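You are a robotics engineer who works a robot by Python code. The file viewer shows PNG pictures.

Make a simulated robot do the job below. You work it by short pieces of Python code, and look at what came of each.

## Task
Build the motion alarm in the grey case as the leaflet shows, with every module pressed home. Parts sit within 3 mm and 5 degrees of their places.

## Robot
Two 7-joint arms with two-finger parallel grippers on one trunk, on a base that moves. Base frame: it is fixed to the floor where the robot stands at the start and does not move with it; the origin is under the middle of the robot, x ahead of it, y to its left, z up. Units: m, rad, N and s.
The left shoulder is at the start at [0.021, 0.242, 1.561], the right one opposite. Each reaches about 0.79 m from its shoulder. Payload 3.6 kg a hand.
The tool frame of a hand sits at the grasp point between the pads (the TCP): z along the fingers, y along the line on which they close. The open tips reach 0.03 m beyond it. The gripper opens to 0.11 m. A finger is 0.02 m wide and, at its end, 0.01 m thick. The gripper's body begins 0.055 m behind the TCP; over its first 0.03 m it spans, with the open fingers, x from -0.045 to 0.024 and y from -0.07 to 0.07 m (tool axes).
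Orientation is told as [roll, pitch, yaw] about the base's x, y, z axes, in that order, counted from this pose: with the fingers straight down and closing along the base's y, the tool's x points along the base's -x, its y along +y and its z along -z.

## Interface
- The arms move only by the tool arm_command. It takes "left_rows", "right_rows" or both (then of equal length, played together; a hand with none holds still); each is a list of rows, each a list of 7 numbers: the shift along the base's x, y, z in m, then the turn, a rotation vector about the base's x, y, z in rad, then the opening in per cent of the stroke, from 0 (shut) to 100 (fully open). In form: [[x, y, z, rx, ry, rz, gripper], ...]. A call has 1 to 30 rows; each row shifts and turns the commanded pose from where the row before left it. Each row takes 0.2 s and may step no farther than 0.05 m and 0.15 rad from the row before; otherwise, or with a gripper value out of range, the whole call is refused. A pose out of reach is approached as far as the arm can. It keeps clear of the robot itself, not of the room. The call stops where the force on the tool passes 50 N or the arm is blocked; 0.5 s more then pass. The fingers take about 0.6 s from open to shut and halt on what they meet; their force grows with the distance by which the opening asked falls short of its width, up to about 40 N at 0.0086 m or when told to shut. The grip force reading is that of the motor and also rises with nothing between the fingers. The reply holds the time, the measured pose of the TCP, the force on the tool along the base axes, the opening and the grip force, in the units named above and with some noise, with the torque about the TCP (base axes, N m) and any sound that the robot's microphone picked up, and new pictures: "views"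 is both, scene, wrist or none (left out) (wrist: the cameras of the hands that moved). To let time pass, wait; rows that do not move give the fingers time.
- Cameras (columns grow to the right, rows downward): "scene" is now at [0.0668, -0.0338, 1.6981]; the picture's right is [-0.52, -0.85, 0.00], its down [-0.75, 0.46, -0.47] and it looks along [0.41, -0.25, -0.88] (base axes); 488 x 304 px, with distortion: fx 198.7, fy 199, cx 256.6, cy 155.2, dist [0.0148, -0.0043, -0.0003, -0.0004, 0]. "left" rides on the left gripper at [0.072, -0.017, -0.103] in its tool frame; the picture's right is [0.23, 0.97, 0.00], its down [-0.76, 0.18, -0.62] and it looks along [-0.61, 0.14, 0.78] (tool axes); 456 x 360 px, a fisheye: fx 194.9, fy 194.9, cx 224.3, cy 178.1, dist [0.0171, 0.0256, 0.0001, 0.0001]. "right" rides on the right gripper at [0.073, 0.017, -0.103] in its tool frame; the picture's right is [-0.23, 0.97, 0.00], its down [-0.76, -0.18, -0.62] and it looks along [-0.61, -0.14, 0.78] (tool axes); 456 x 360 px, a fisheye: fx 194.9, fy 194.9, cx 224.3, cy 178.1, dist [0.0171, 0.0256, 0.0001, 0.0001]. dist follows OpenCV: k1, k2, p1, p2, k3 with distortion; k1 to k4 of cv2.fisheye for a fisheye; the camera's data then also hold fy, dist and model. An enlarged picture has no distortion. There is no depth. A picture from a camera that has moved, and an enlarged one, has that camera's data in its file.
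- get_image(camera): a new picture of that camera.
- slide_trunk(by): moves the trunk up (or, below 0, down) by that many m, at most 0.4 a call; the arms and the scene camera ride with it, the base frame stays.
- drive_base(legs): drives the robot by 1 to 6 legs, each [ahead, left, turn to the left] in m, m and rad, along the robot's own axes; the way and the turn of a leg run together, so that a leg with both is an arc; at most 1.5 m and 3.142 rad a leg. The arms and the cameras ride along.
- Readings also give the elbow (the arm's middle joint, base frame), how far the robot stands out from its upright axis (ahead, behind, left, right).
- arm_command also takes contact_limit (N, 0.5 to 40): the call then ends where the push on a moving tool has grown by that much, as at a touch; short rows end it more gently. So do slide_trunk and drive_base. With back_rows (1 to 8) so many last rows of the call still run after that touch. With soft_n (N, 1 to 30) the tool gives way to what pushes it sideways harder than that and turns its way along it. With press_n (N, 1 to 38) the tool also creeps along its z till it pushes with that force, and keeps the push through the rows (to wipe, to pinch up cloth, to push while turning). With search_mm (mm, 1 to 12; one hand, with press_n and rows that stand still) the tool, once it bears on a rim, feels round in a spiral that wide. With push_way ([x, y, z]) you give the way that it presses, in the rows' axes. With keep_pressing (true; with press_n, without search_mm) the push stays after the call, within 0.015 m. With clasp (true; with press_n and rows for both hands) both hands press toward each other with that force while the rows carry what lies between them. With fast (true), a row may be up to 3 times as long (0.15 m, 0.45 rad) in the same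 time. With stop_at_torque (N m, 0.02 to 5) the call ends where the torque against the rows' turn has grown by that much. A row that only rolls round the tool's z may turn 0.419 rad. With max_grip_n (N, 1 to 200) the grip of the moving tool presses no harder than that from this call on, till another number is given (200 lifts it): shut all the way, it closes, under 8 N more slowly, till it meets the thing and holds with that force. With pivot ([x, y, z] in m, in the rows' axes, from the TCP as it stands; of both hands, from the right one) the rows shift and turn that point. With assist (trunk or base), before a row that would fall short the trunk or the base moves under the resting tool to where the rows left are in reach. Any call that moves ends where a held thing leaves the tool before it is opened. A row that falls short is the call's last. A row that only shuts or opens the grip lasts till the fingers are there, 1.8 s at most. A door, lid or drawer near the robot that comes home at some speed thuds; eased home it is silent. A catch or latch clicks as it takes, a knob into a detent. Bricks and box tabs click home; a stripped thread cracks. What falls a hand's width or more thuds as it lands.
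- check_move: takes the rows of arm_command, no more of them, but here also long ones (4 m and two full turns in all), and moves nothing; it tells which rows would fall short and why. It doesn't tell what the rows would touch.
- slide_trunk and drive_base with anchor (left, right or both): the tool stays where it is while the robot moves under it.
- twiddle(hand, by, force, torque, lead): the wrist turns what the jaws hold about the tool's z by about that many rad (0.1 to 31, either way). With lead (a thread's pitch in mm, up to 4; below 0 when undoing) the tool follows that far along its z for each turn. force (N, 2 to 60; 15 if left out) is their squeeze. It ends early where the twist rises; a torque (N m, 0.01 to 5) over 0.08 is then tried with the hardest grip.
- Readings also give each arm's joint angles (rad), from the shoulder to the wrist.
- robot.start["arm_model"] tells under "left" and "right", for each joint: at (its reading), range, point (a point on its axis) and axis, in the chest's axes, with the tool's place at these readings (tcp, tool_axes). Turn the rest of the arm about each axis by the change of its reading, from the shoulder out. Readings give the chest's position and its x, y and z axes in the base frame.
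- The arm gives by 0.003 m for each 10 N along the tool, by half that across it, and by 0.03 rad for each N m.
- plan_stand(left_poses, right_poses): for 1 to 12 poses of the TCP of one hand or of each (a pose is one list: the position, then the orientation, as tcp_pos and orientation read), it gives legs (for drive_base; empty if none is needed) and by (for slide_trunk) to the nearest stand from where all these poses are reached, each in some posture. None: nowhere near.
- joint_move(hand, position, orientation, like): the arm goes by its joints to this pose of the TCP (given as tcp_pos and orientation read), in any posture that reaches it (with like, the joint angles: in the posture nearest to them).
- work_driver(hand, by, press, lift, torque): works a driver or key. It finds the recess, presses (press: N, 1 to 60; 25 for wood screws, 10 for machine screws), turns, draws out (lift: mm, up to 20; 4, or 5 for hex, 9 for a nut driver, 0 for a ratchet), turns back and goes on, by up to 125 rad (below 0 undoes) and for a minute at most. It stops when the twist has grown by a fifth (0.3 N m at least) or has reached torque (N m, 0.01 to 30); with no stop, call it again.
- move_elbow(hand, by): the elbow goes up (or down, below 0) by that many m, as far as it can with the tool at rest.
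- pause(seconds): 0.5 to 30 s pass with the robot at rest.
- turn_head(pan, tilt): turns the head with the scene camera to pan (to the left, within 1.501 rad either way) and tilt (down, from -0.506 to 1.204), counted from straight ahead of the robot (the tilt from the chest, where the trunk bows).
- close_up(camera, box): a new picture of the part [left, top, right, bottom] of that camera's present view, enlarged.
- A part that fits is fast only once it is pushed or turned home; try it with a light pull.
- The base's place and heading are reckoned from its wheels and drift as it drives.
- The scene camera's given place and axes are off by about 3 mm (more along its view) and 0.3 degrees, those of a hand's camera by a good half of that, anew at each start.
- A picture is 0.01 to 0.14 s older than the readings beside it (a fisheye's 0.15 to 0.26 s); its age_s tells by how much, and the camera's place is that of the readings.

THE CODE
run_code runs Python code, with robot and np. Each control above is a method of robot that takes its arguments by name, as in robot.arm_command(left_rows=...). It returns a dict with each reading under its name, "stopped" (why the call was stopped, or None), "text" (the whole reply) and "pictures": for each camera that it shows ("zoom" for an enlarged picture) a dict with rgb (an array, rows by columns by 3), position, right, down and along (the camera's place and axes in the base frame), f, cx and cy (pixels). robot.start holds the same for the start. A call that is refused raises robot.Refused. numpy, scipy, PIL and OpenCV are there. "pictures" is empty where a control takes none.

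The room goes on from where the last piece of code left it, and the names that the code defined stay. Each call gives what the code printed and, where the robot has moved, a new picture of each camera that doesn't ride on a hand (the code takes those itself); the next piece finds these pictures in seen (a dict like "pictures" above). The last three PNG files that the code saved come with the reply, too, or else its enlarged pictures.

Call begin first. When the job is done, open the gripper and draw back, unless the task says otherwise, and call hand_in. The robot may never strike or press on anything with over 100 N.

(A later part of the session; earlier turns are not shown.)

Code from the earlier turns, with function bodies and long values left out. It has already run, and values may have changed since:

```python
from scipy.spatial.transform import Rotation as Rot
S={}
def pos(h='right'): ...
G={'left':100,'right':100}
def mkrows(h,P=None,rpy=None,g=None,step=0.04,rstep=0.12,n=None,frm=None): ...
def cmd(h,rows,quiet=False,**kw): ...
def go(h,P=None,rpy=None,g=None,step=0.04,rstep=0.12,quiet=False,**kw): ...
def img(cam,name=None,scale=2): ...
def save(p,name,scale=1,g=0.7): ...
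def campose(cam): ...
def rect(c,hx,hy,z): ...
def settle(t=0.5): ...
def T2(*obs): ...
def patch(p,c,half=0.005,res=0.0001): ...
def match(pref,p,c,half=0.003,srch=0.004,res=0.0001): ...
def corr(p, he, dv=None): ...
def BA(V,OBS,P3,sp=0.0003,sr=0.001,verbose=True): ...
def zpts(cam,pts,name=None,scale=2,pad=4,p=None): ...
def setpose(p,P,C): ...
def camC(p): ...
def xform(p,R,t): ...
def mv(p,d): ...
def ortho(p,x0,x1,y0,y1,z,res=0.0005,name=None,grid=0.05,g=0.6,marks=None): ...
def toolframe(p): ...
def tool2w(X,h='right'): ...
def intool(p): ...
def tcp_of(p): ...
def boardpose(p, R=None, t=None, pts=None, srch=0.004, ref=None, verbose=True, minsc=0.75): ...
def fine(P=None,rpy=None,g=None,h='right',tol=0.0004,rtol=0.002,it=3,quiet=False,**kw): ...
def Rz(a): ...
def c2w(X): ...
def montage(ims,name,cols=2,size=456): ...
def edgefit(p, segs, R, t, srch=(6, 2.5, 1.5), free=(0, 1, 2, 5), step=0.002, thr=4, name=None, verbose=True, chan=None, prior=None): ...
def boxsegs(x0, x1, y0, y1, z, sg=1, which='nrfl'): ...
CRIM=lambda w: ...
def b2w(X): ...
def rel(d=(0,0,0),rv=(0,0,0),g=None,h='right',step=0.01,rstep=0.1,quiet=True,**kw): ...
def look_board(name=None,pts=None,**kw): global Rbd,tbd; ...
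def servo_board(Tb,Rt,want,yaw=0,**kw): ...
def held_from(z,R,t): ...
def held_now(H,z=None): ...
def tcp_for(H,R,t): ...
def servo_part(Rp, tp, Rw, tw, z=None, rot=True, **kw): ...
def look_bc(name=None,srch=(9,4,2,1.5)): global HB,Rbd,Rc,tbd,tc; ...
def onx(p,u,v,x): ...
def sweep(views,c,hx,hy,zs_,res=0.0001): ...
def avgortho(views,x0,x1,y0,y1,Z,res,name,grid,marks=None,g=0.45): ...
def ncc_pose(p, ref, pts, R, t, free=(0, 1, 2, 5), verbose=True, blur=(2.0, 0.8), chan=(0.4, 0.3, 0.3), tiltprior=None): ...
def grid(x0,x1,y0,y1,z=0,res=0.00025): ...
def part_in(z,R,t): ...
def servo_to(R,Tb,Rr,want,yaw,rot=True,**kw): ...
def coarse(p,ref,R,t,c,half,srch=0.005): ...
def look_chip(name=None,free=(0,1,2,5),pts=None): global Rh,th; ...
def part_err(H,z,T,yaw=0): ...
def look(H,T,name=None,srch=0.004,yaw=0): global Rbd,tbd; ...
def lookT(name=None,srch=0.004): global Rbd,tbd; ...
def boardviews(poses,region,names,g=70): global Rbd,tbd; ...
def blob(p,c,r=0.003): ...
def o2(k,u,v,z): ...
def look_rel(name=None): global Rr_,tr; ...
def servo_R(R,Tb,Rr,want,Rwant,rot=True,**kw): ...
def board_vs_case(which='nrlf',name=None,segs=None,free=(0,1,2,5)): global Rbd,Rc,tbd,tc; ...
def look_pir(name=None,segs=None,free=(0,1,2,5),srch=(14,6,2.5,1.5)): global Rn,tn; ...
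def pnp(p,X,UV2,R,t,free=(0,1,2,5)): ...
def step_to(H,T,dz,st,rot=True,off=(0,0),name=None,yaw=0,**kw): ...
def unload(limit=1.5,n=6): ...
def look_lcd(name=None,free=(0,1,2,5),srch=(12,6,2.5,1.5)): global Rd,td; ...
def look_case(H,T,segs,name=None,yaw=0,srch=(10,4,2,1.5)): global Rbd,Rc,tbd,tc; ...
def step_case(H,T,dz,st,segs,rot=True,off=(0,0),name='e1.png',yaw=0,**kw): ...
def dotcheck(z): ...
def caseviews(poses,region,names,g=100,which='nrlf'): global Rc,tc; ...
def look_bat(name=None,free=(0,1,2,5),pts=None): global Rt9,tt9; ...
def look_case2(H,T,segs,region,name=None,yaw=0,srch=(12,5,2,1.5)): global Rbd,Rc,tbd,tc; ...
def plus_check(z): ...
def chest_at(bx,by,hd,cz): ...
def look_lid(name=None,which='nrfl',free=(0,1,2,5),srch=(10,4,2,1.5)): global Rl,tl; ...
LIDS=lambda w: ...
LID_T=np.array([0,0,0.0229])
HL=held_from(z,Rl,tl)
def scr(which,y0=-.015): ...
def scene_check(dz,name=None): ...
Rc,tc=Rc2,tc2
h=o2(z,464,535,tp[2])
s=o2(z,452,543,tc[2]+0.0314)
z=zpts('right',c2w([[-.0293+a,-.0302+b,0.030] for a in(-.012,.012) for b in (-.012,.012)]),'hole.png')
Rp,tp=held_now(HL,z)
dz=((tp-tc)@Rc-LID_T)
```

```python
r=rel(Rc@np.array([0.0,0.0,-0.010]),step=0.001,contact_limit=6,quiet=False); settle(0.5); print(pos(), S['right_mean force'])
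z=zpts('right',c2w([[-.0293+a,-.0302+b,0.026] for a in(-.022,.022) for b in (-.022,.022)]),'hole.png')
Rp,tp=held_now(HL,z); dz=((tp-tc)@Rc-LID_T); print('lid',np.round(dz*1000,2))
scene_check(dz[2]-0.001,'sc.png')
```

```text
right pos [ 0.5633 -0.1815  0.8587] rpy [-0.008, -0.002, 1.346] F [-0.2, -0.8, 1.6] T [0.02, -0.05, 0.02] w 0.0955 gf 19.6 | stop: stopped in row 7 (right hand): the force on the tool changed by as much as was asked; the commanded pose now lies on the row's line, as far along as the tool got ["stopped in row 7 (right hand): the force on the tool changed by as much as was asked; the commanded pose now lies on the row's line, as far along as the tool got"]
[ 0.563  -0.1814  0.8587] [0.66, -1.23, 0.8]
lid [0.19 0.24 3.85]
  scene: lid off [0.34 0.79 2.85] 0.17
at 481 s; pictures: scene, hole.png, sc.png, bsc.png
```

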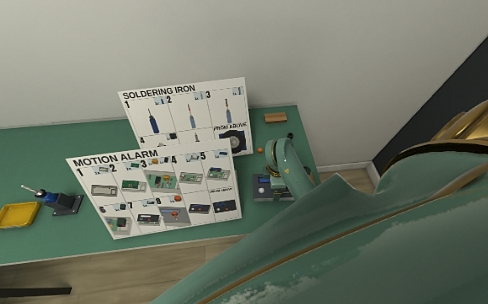

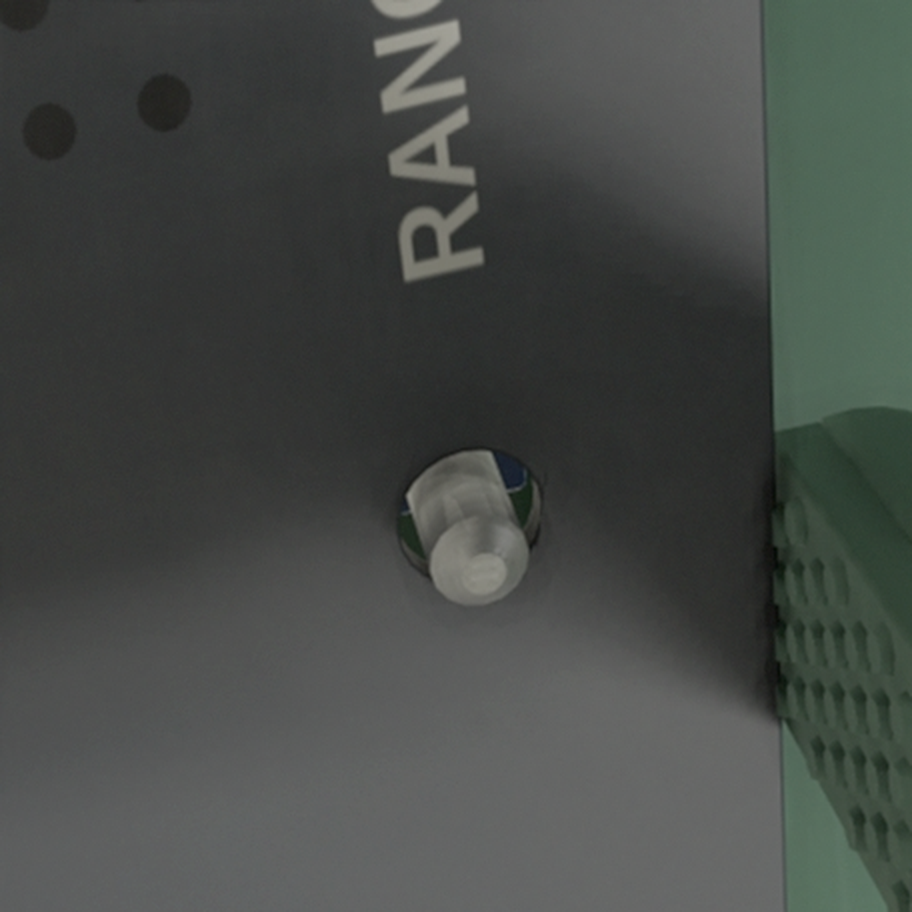

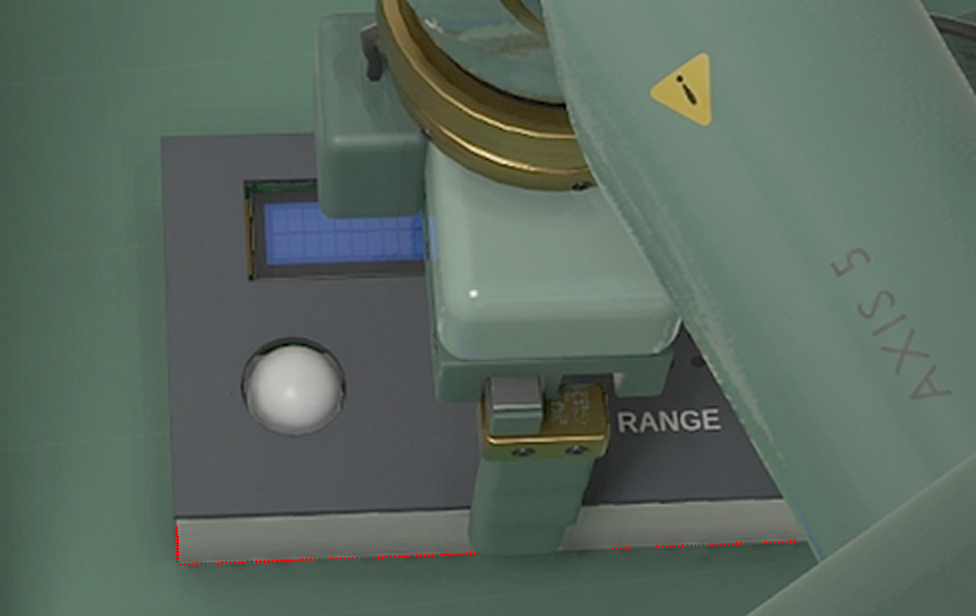

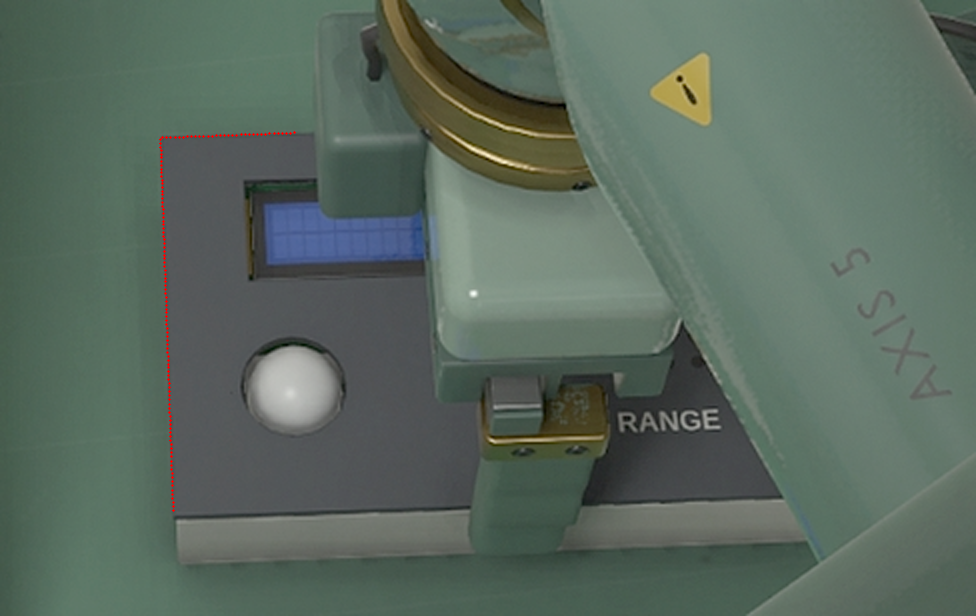

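```python
r=cmd('right',[[0,0,0,0,0,0,G['right']]]*6,press_n=12); print(r['text'][:900])
z=zpts('right',c2w([[-.0293+a,-.0302+b,0.026] for a in(-.022,.022) for b in (-.022,.022)]),'hole.png')
Rp,tp=held_now(HL,z); dz=((tp-tc)@Rc-LID_T); print('lid',np.round(dz*1000,2))
s=zpts('scene',c2w([[a,b,0.03] for a in(-.06,.06) for b in (.07,-.11)]),'sc.png')
```

```text
right pos [ 0.563  -0.1813  0.8584] rpy [-0.01, -0.002, 1.346] F [-0.5, -2.9, 11.0] T [-0.02, 0.02, 0.02] w 0.0955 gf 20.1 | stop: None []
time: 481.9
left_tcp_pos: [0.2635, 0.4414, 0.9814]
left_orientation: [-0.002, 0.001, 0.338]
left_wrist_force: [0.0, 0.3, -0.8]
left_mean force: [-0.02, -0.04, -0.09]
left_wrist_torque: [0.0, -0.03, 0.0]
left_gripper_width: 0.1103
left_finger_force: 0.1
left_joint angles: [-0.463, 0.592, 0.394, 2.204, 1.531, -2.265, 0.894]
left_elbow: [-0.0075, 0.3482, 1.1262]
right_tcp_pos: [0.563, -0.1813, 0.8584]
right_orientation: [-0.01, -0.002, 1.346]
right_wrist_force: [-0.5, -2.9, 11.0]
right_mean force: [-0.59, -2.28, 10.06]
right_wrist_torque: [-0.02, 0.02, 0.02]
right_gripper_width: 0.0955
right_finger_force: 20.1
right_joint angles: [-0.126, -0.073, 0.131, 1.834, 2.41, 2.032, 1.306]
right_elbow: [0.2752, -0.2368, 1.0478]
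right joints allow a turn about the tool's z of: [0.0, -4.887]
trunk travel left (down, up): [-0.476, 0.287]
robot x, y, heading: [0.1931, -0.0311, 0.334]
stands out: [0.359, 
lid [0.17 0.37 3.64]
at 482 s; pictures: scene, hole.png, sc.png
```

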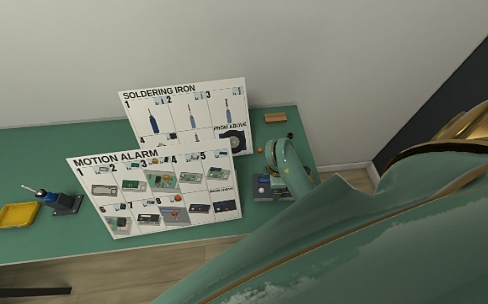

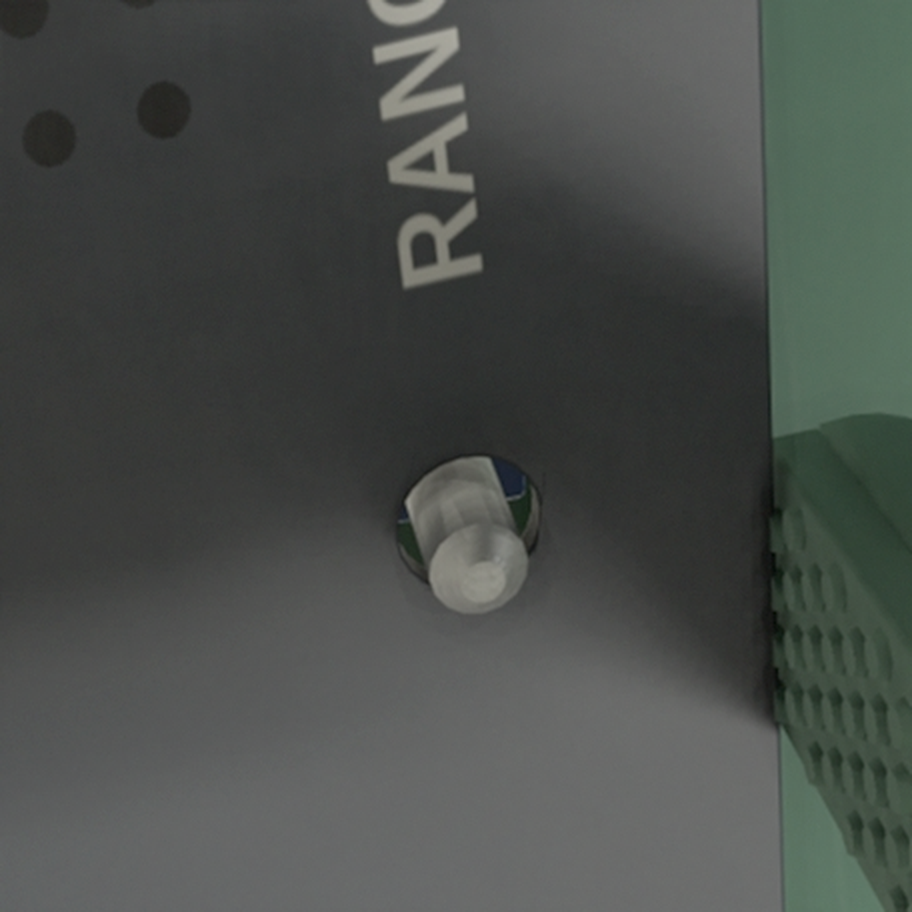

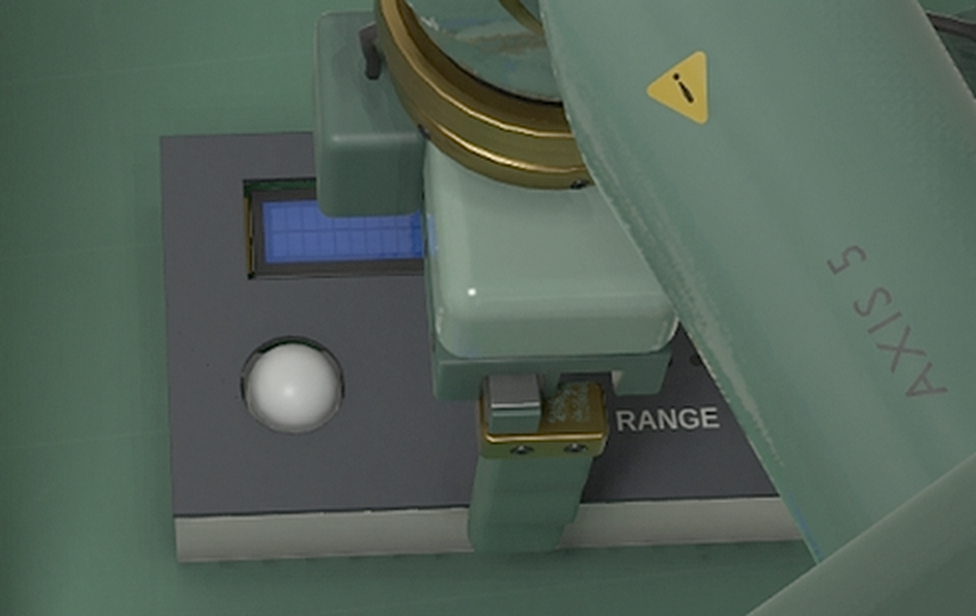

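```python
print(G)
r=unload(); print(pos(), S['right_mean force'])
```

```text
{'left': 100.0, 'right': 0.0}
right pos [ 0.5631 -0.1812  0.8585] rpy [-0.01, -0.002, 1.346] F [0.1, -1.7, -0.1] T [-0.01, -0.11, -0.02] w 0.0955 gf 19.2 | stop: None []
[ 0.5631 -0.1812  0.8585] [-0.25, -0.55, 1.04]
at 484 s; pictures: scene
```

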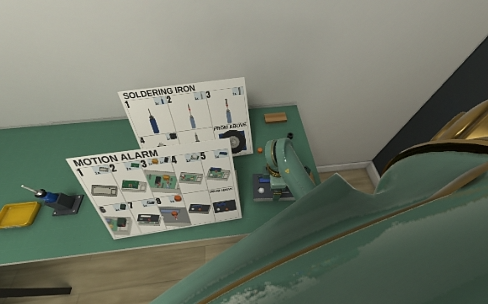

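```python
r=cmd('right',[[0,0,0,0,0,0,100]]*3)
z=zpts('right',c2w([[-.0293+a,-.0302+b,0.026] for a in(-.022,.022) for b in (-.022,.022)]),'hole.png')
r=rel([0,0,0.012],step=0.004,contact_limit=6,quiet=False)
r=rel([0,0,0.04],step=0.02,quiet=False); settle(0.5)
s=zpts('scene',c2w([[a,b,0.03] for a in(-.06,.06) for b in (.07,-.11)]),'sc.png')
z=zpts('right',c2w([[a,b,0.02] for a in(-.06,.06) for b in (.07,-.11)]),'r.png')
```

```text
right pos [ 0.5631 -0.1809  0.8579] rpy [-0.01, -0.002, 1.346] F [0.2, -0.3, -0.2] T [-0.03, -0.01, 0.0] w 0.1098 gf 0.1 | stop: None []
right pos [ 0.5634 -0.1825  0.8703] rpy [-0.01, -0.002, 1.346] F [-0.3, 0.6, 1.5] T [0.02, 0.0, -0.01] w 0.1098 gf 0.0 | stop: None []
right pos [ 0.5624 -0.1825  0.9118] rpy [-0.013, -0.003, 1.346] F [0.2, -0.1, -0.1] T [-0.01, -0.01, 0.04] w 0.1098 gf 0.2 | stop: None []
at 488 s; pictures: scene, hole.png, sc.png, r.png
```

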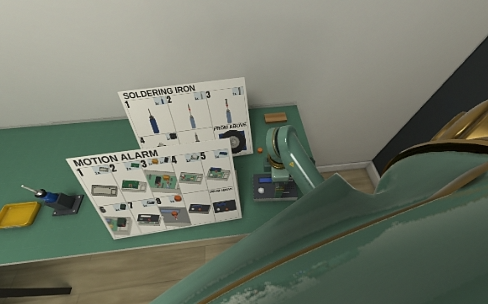

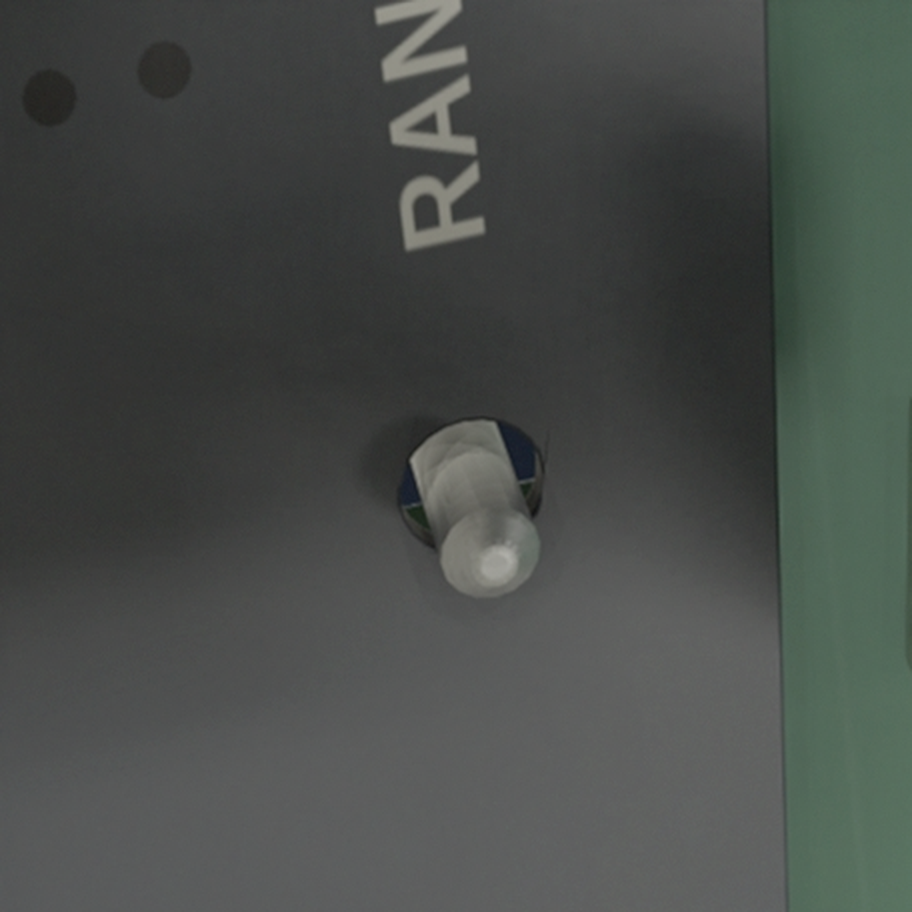

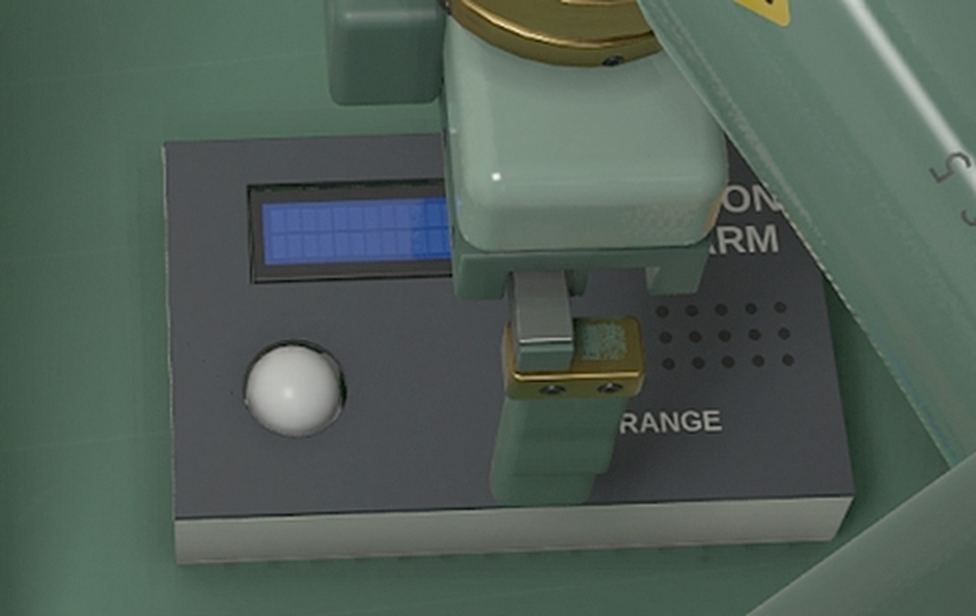

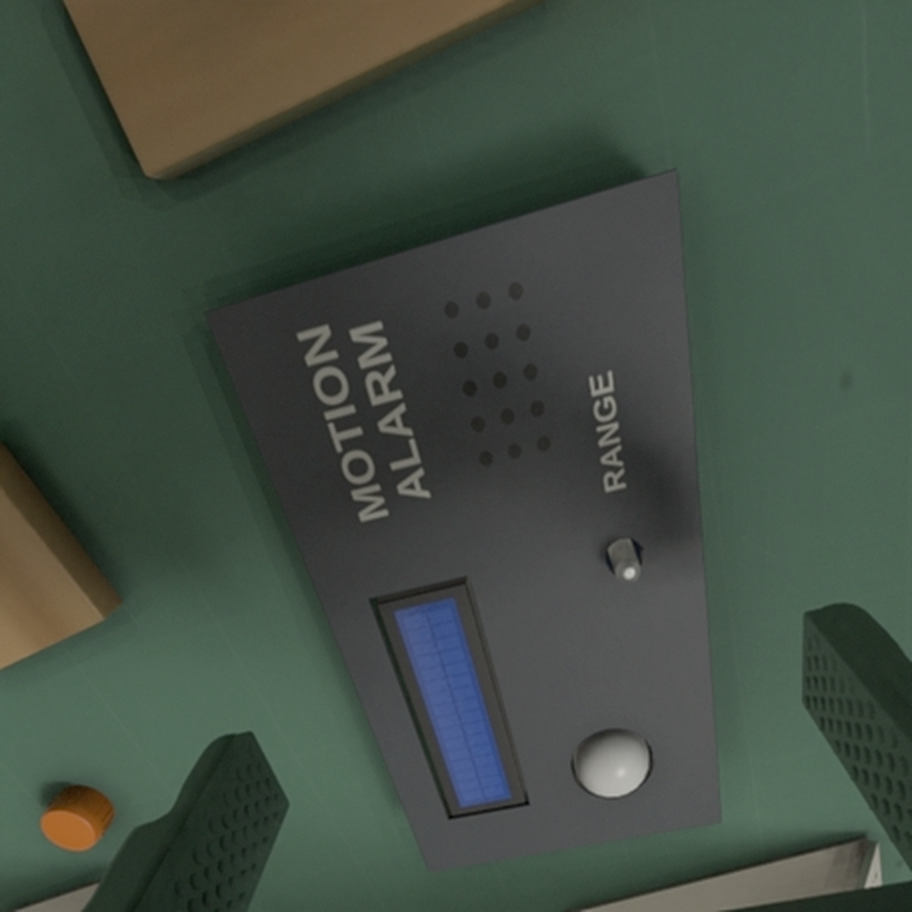

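```python
Rl,tl=Rc.copy(),tc+np.array(LID_T)
z,Tb,Rr=look_lid('l.png',free=(0,1,2,3,4,5))
print(np.round(((tl-tc)@Rc-LID_T)*1000,2), np.degrees(Rot.from_matrix(Rc.T@Rl).as_euler('xyz')))
r=cmd('right',[[0,0,0,0,0,0,0]]*3,max_grip_n=15)
P=c2w([[-0.003,-0.020,0.0229+0.0332+0.012]])[0]
r=go('right',P,[0,0,1.345],step=0.015); settle(0.5)
z=zpts('right',c2w([[a,b,0.02] for a in(-.06,.06) for b in (.07,-.11)]),'r.png')
```

```text
fit [ 569.49 -162.47  828.62] [  0.03   2.9  -13.07] n 140/140 med 0.12 px
  tcp in part [ -6.72 -21.2   82.02] [-3.49 -0.05 90.13]
[ 1.21 -1.11  2.6 ] [ 0.0312  2.8981 -0.3293]
right pos [ 0.5638 -0.1822  0.9113] rpy [-0.009, 0.004, 1.344] F [0.3, -0.1, 1.0] T [0.01, 0.0, 0.02] w 0.0229 gf 0.1 | stop: None []
right pos [ 0.5617 -0.1798  0.8697] rpy [-0.002, -0.004, 1.344] F [-0.4, -0.4, -0.7] T [0.0, -0.03, 0.0] w 0.0001 gf 9.7 | stop: None []
at 495 s; pictures: scene, l.png, r.png
```

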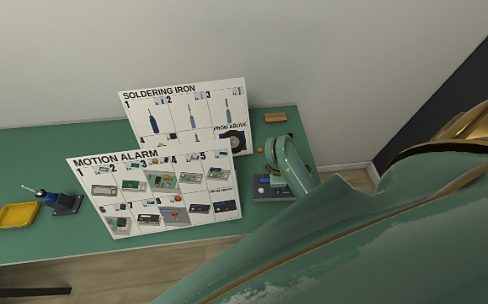

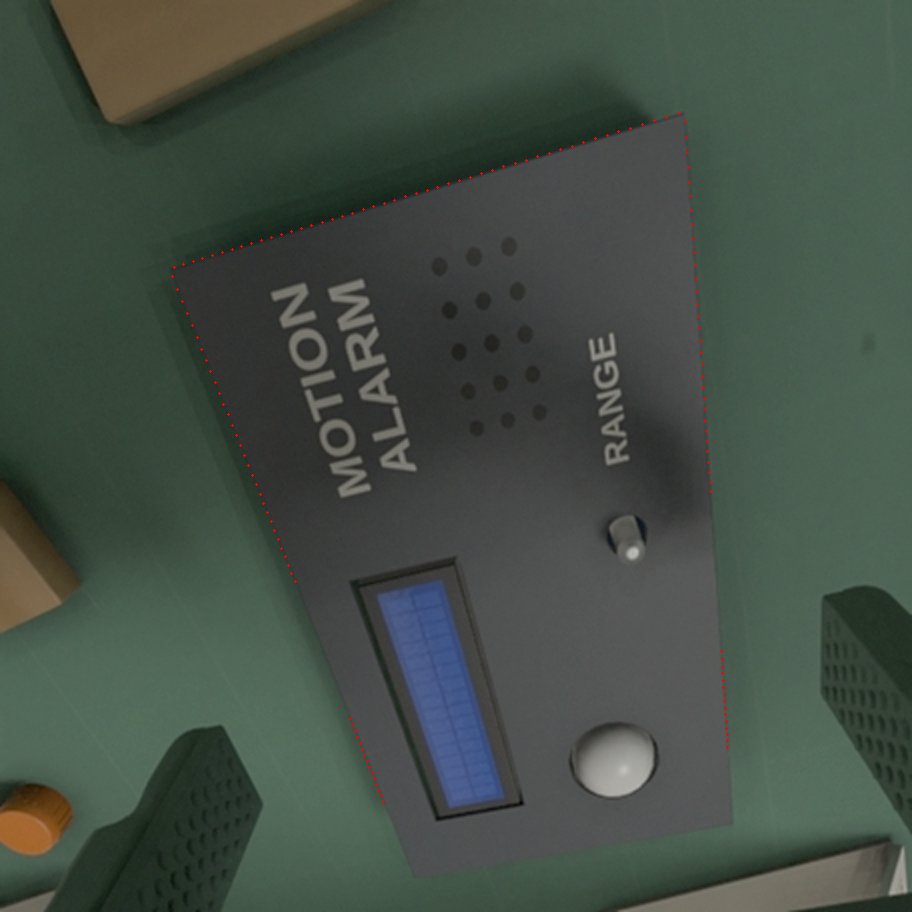

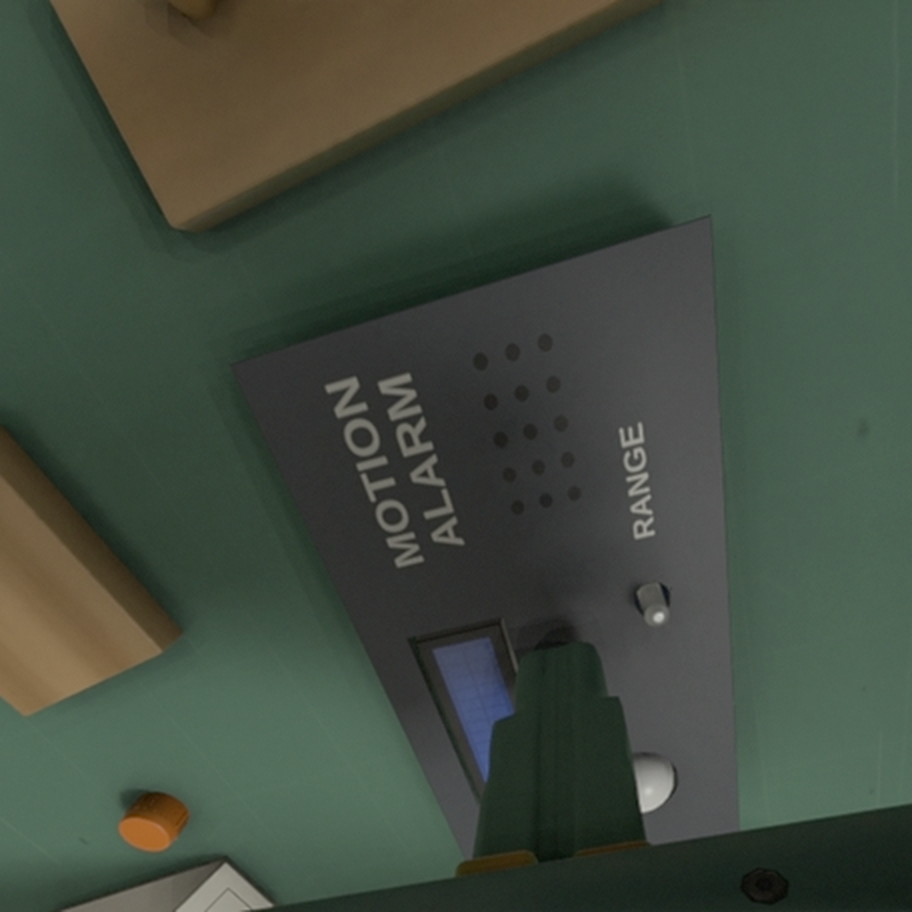

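```python
Rl,tl=Rc.copy(),tc+np.array(LID_T)
z,Tb,Rr=look_lid(None,free=(0,1,2,3,4,5))
print(np.round(((tl-tc)@Rc-LID_T)*1000,2), np.degrees(Rot.from_matrix(Rc.T@Rl).as_euler('xyz')))
s=zpts('scene',c2w([[a,b,0.02] for a in(-.06,-.02) for b in (.065,.01)]),'s1.png')
s=zpts('scene',c2w([[a,b,0.02] for a in(-.06,-.02) for b in (-.05,-.105)]),'s2.png')
s=zpts('scene',c2w([[a,b,0.02] for a in(.055,-.055) for b in (.065,.01)]),'s3.png')
```

```text
fit [ 568.45 -160.75  827.37] [ -0.12   0.38 -12.99] n 140/140 med 0.12 px
  tcp in part [ -3.88 -19.06  42.24] [-0.46 -0.33 90.1 ]
[-0.19  0.34  1.34] [-0.1177  0.3794 -0.251 ]
at 495 s; pictures: s1.png, s2.png, s3.png
```

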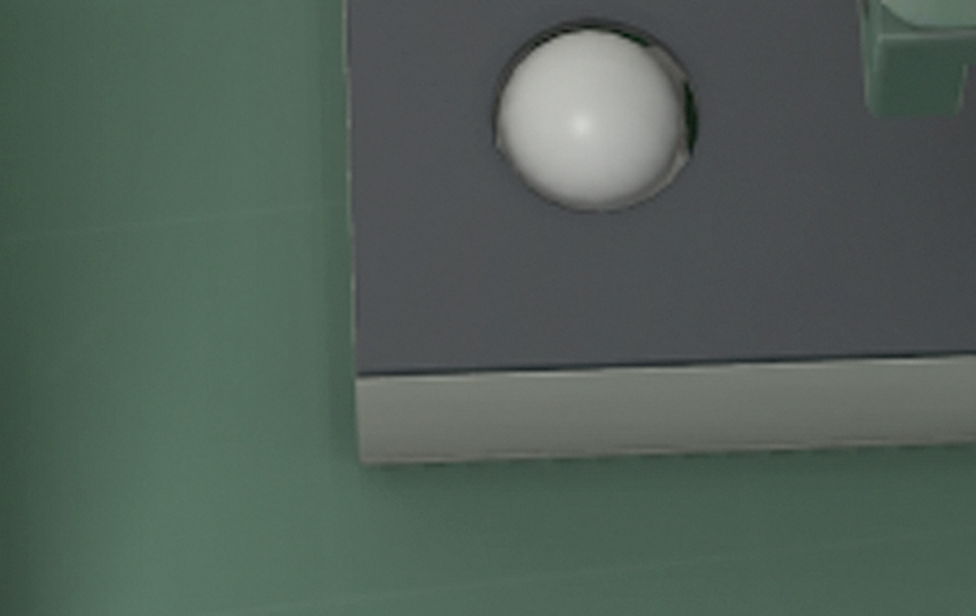

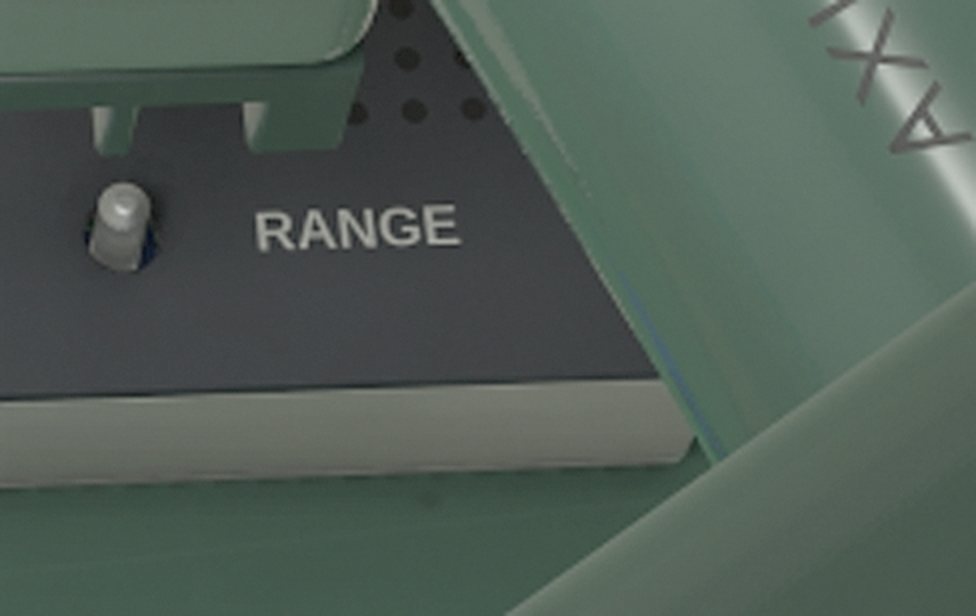

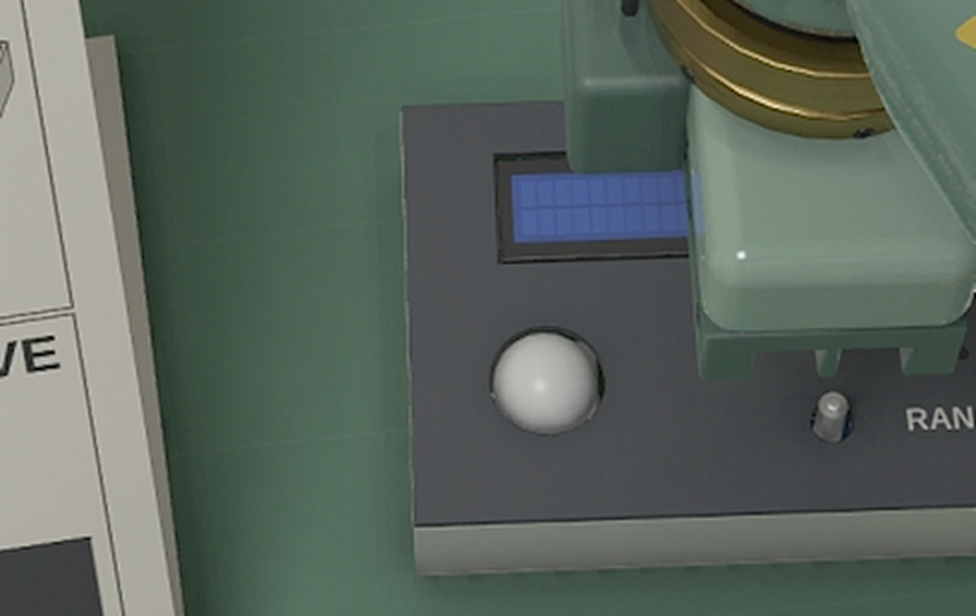

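```python
r=rel([0,0,-0.014],step=0.002,contact_limit=5,quiet=False); settle(0.5); p0=pos(); print(p0)
r=cmd('right',[[0,0,0,0,0,0,0]]*8,press_n=15); print([l for l in r['text'].split('\n') if 'heard' in l or 'sound' in l]); print(pos()-p0)
z,Tb,Rr=look_lid(None,free=(0,1,2,3,4,5))
print(np.round(((tl-tc)@Rc-LID_T)*1000,2), np.degrees(Rot.from_matrix(Rc.T@Rl).as_euler('xyz')))
save(z,'r.png',2)
```

```text
right pos [ 0.56   -0.1785  0.8618] rpy [-0.002, -0.004, 1.344] F [0.3, 0.4, 1.8] T [-0.02, 0.03, 0.02] w 0.0001 gf 9.4 | stop: stopped in row 7 (right hand): the force on the tool changed by as much as was asked; the commanded pose now lies on the row's line, as far along as the tool got ['heard: snap', "stopped in row 7 (right hand): the force on the tool changed by as much as was asked; the commanded pose now lies on the row's line, as far along as the tool got"]
[ 0.5601 -0.1785  0.8618]
right pos [ 0.5601 -0.1783  0.8616] rpy [-0.003, -0.002, 1.342] F [-2.3, -2.1, 14.6] T [-0.14, 0.13, 0.02] w 0.0001 gf 10.2 | stop: None []
[]
[ 0.      0.0002 -0.0002]
fit [ 569.52 -160.91  827.21] [ -0.17   0.42 -13.17] n 140/140 med 0.14 px
  tcp in part [ -4.76 -18.12  33.19] [-0.63 -0.2  90.05]
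[0.89 0.42 1.19] [-0.1707  0.4206 -0.4348]
at 499 s; pictures: scene, r.png
```

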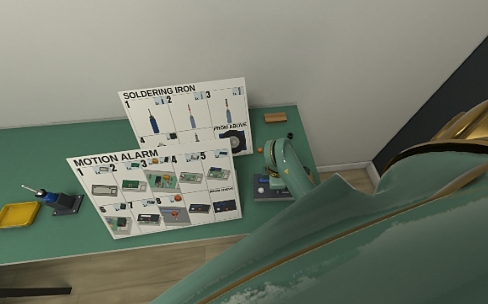

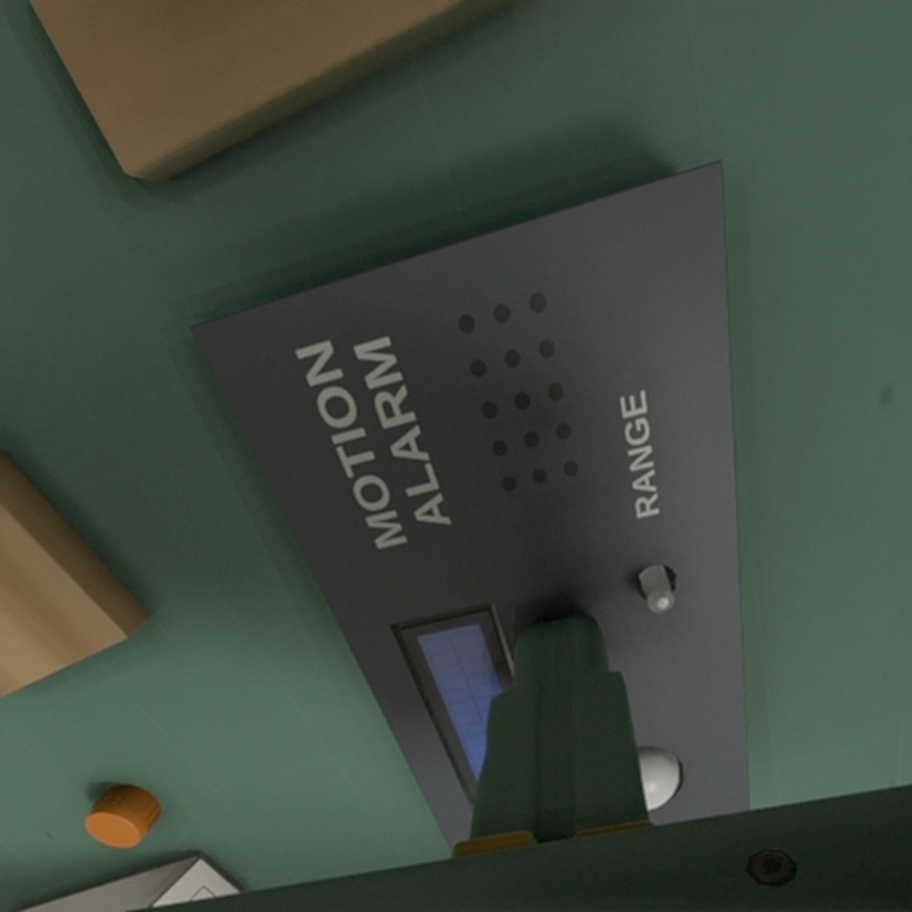

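```python
unload()
r=rel([0,0,0.05],step=0.02,quiet=False); settle(0.5)
for i,b in enumerate([[155,200,195,232],[205,185,245,224]]):
    r=robot.close_up(camera='scene',box=b); save(r['pictures']['zoom'],f'lf{i}.png',2)
z=zpts('right',np.array([[0.735+a,-0.175+b,0.805] for a in(-.025,.025) for b in (-.025,.025)]),'kn.png')
```

```text
right pos [ 0.5603 -0.1788  0.8614] rpy [-0.002, -0.004, 1.344] F [-0.1, 1.2, 1.1] T [0.0, -0.01, -0.01] w 0.0001 gf 9.1 | stop: None []
right pos [ 0.5609 -0.1787  0.9127] rpy [-0.003, -0.004, 1.344] F [0.0, -0.1, 0.0] T [-0.01, 0.0, -0.03] w 0.0001 gf 9.1 | stop: None []
at 504 s; pictures: scene, lf0.png, lf1.png, kn.png
```

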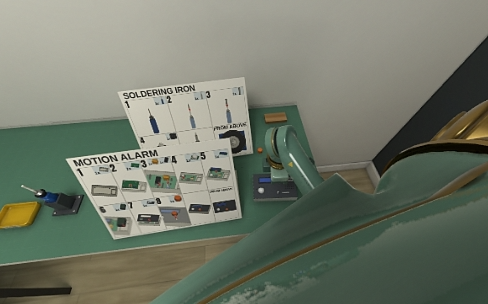

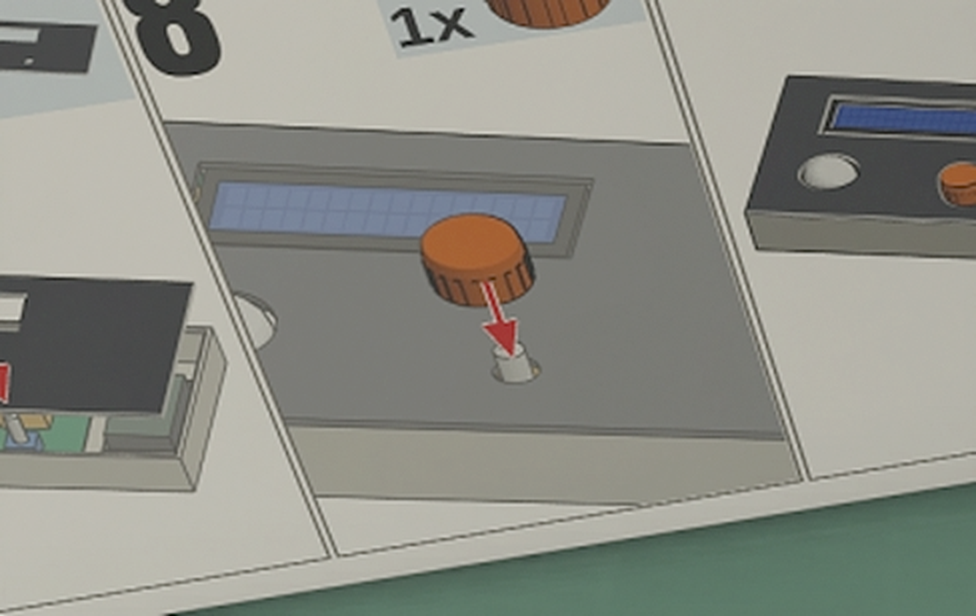

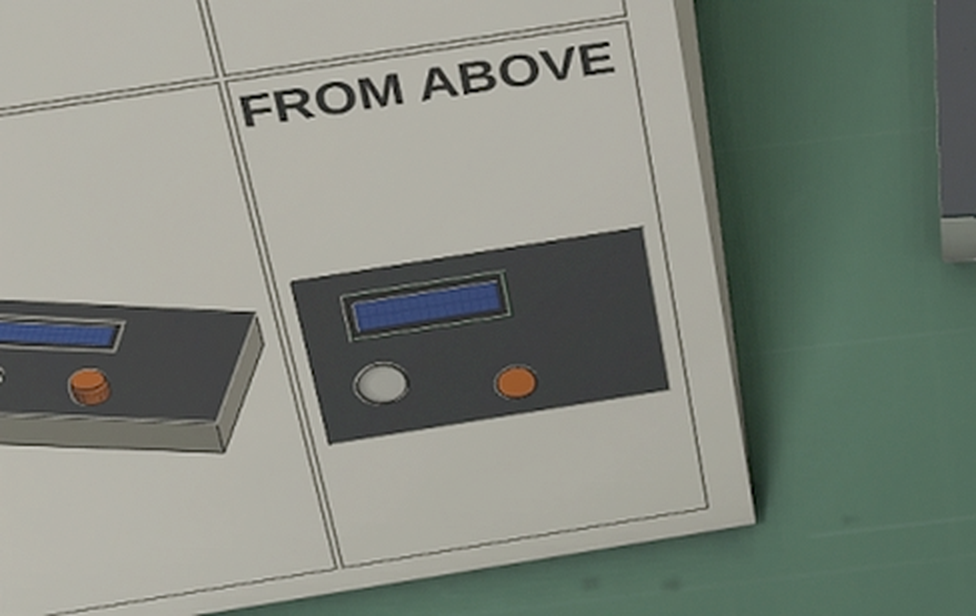

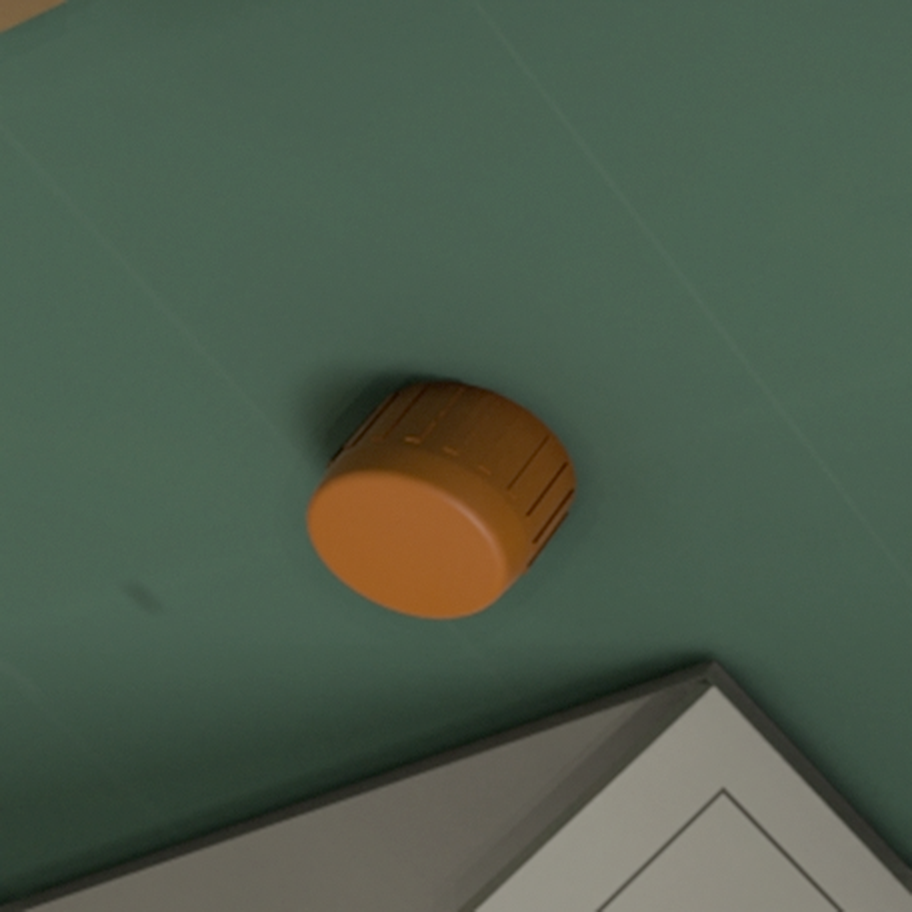

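```python
zk1=z
for zt in (0.808,0.810,0.812): print(zt,o2(z,408,545,zt))
print('corner',o2(z,713,662,0.797), 'side',o2(z,10,905,0.797))
rows=mkrows('right',np.array([0.735,-0.177,0.90]),[0,0,0.8],30,0.05,0.15)+[[0,0,-0.035,0,0,0,30]]*2
print(robot.check_move(right_rows=rows)['text'][:800])
```

```text
0.808 [ 0.7448 -0.1747  0.808 ]
0.81 [ 0.7427 -0.1754  0.81  ]
0.812 [ 0.7406 -0.1761  0.812 ]
corner [ 0.7393 -0.1448  0.797 ] side [ 0.84   -0.1528  0.797 ]
every row is in reach
at 504 s; pictures: scene
```

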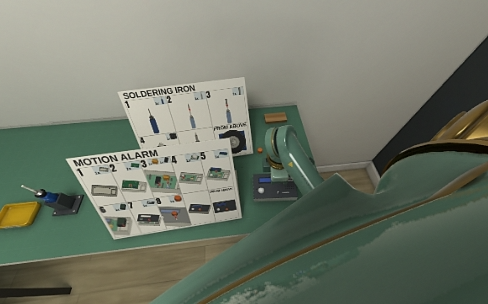

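```python
r=go('right',np.array([0.715,-0.19,0.90]),[0,0,0.8],32,step=0.03,rstep=0.1); settle(0.7)
zk2=zpts('right',np.array([[0.741+a,-0.176+b,0.805] for a in(-.02,.02) for b in (-.02,.02)]),'kn.png')
p=img('right','r.png')
```

```text
right pos [ 0.7155 -0.1897  0.8983] rpy [0.002, -0.002, 0.802] F [0.2, 0.9, -0.8] T [0.02, -0.01, 0.01] w 0.035 gf 0.0 | stop: None []
at 507 s; pictures: scene, kn.png, r.png
```

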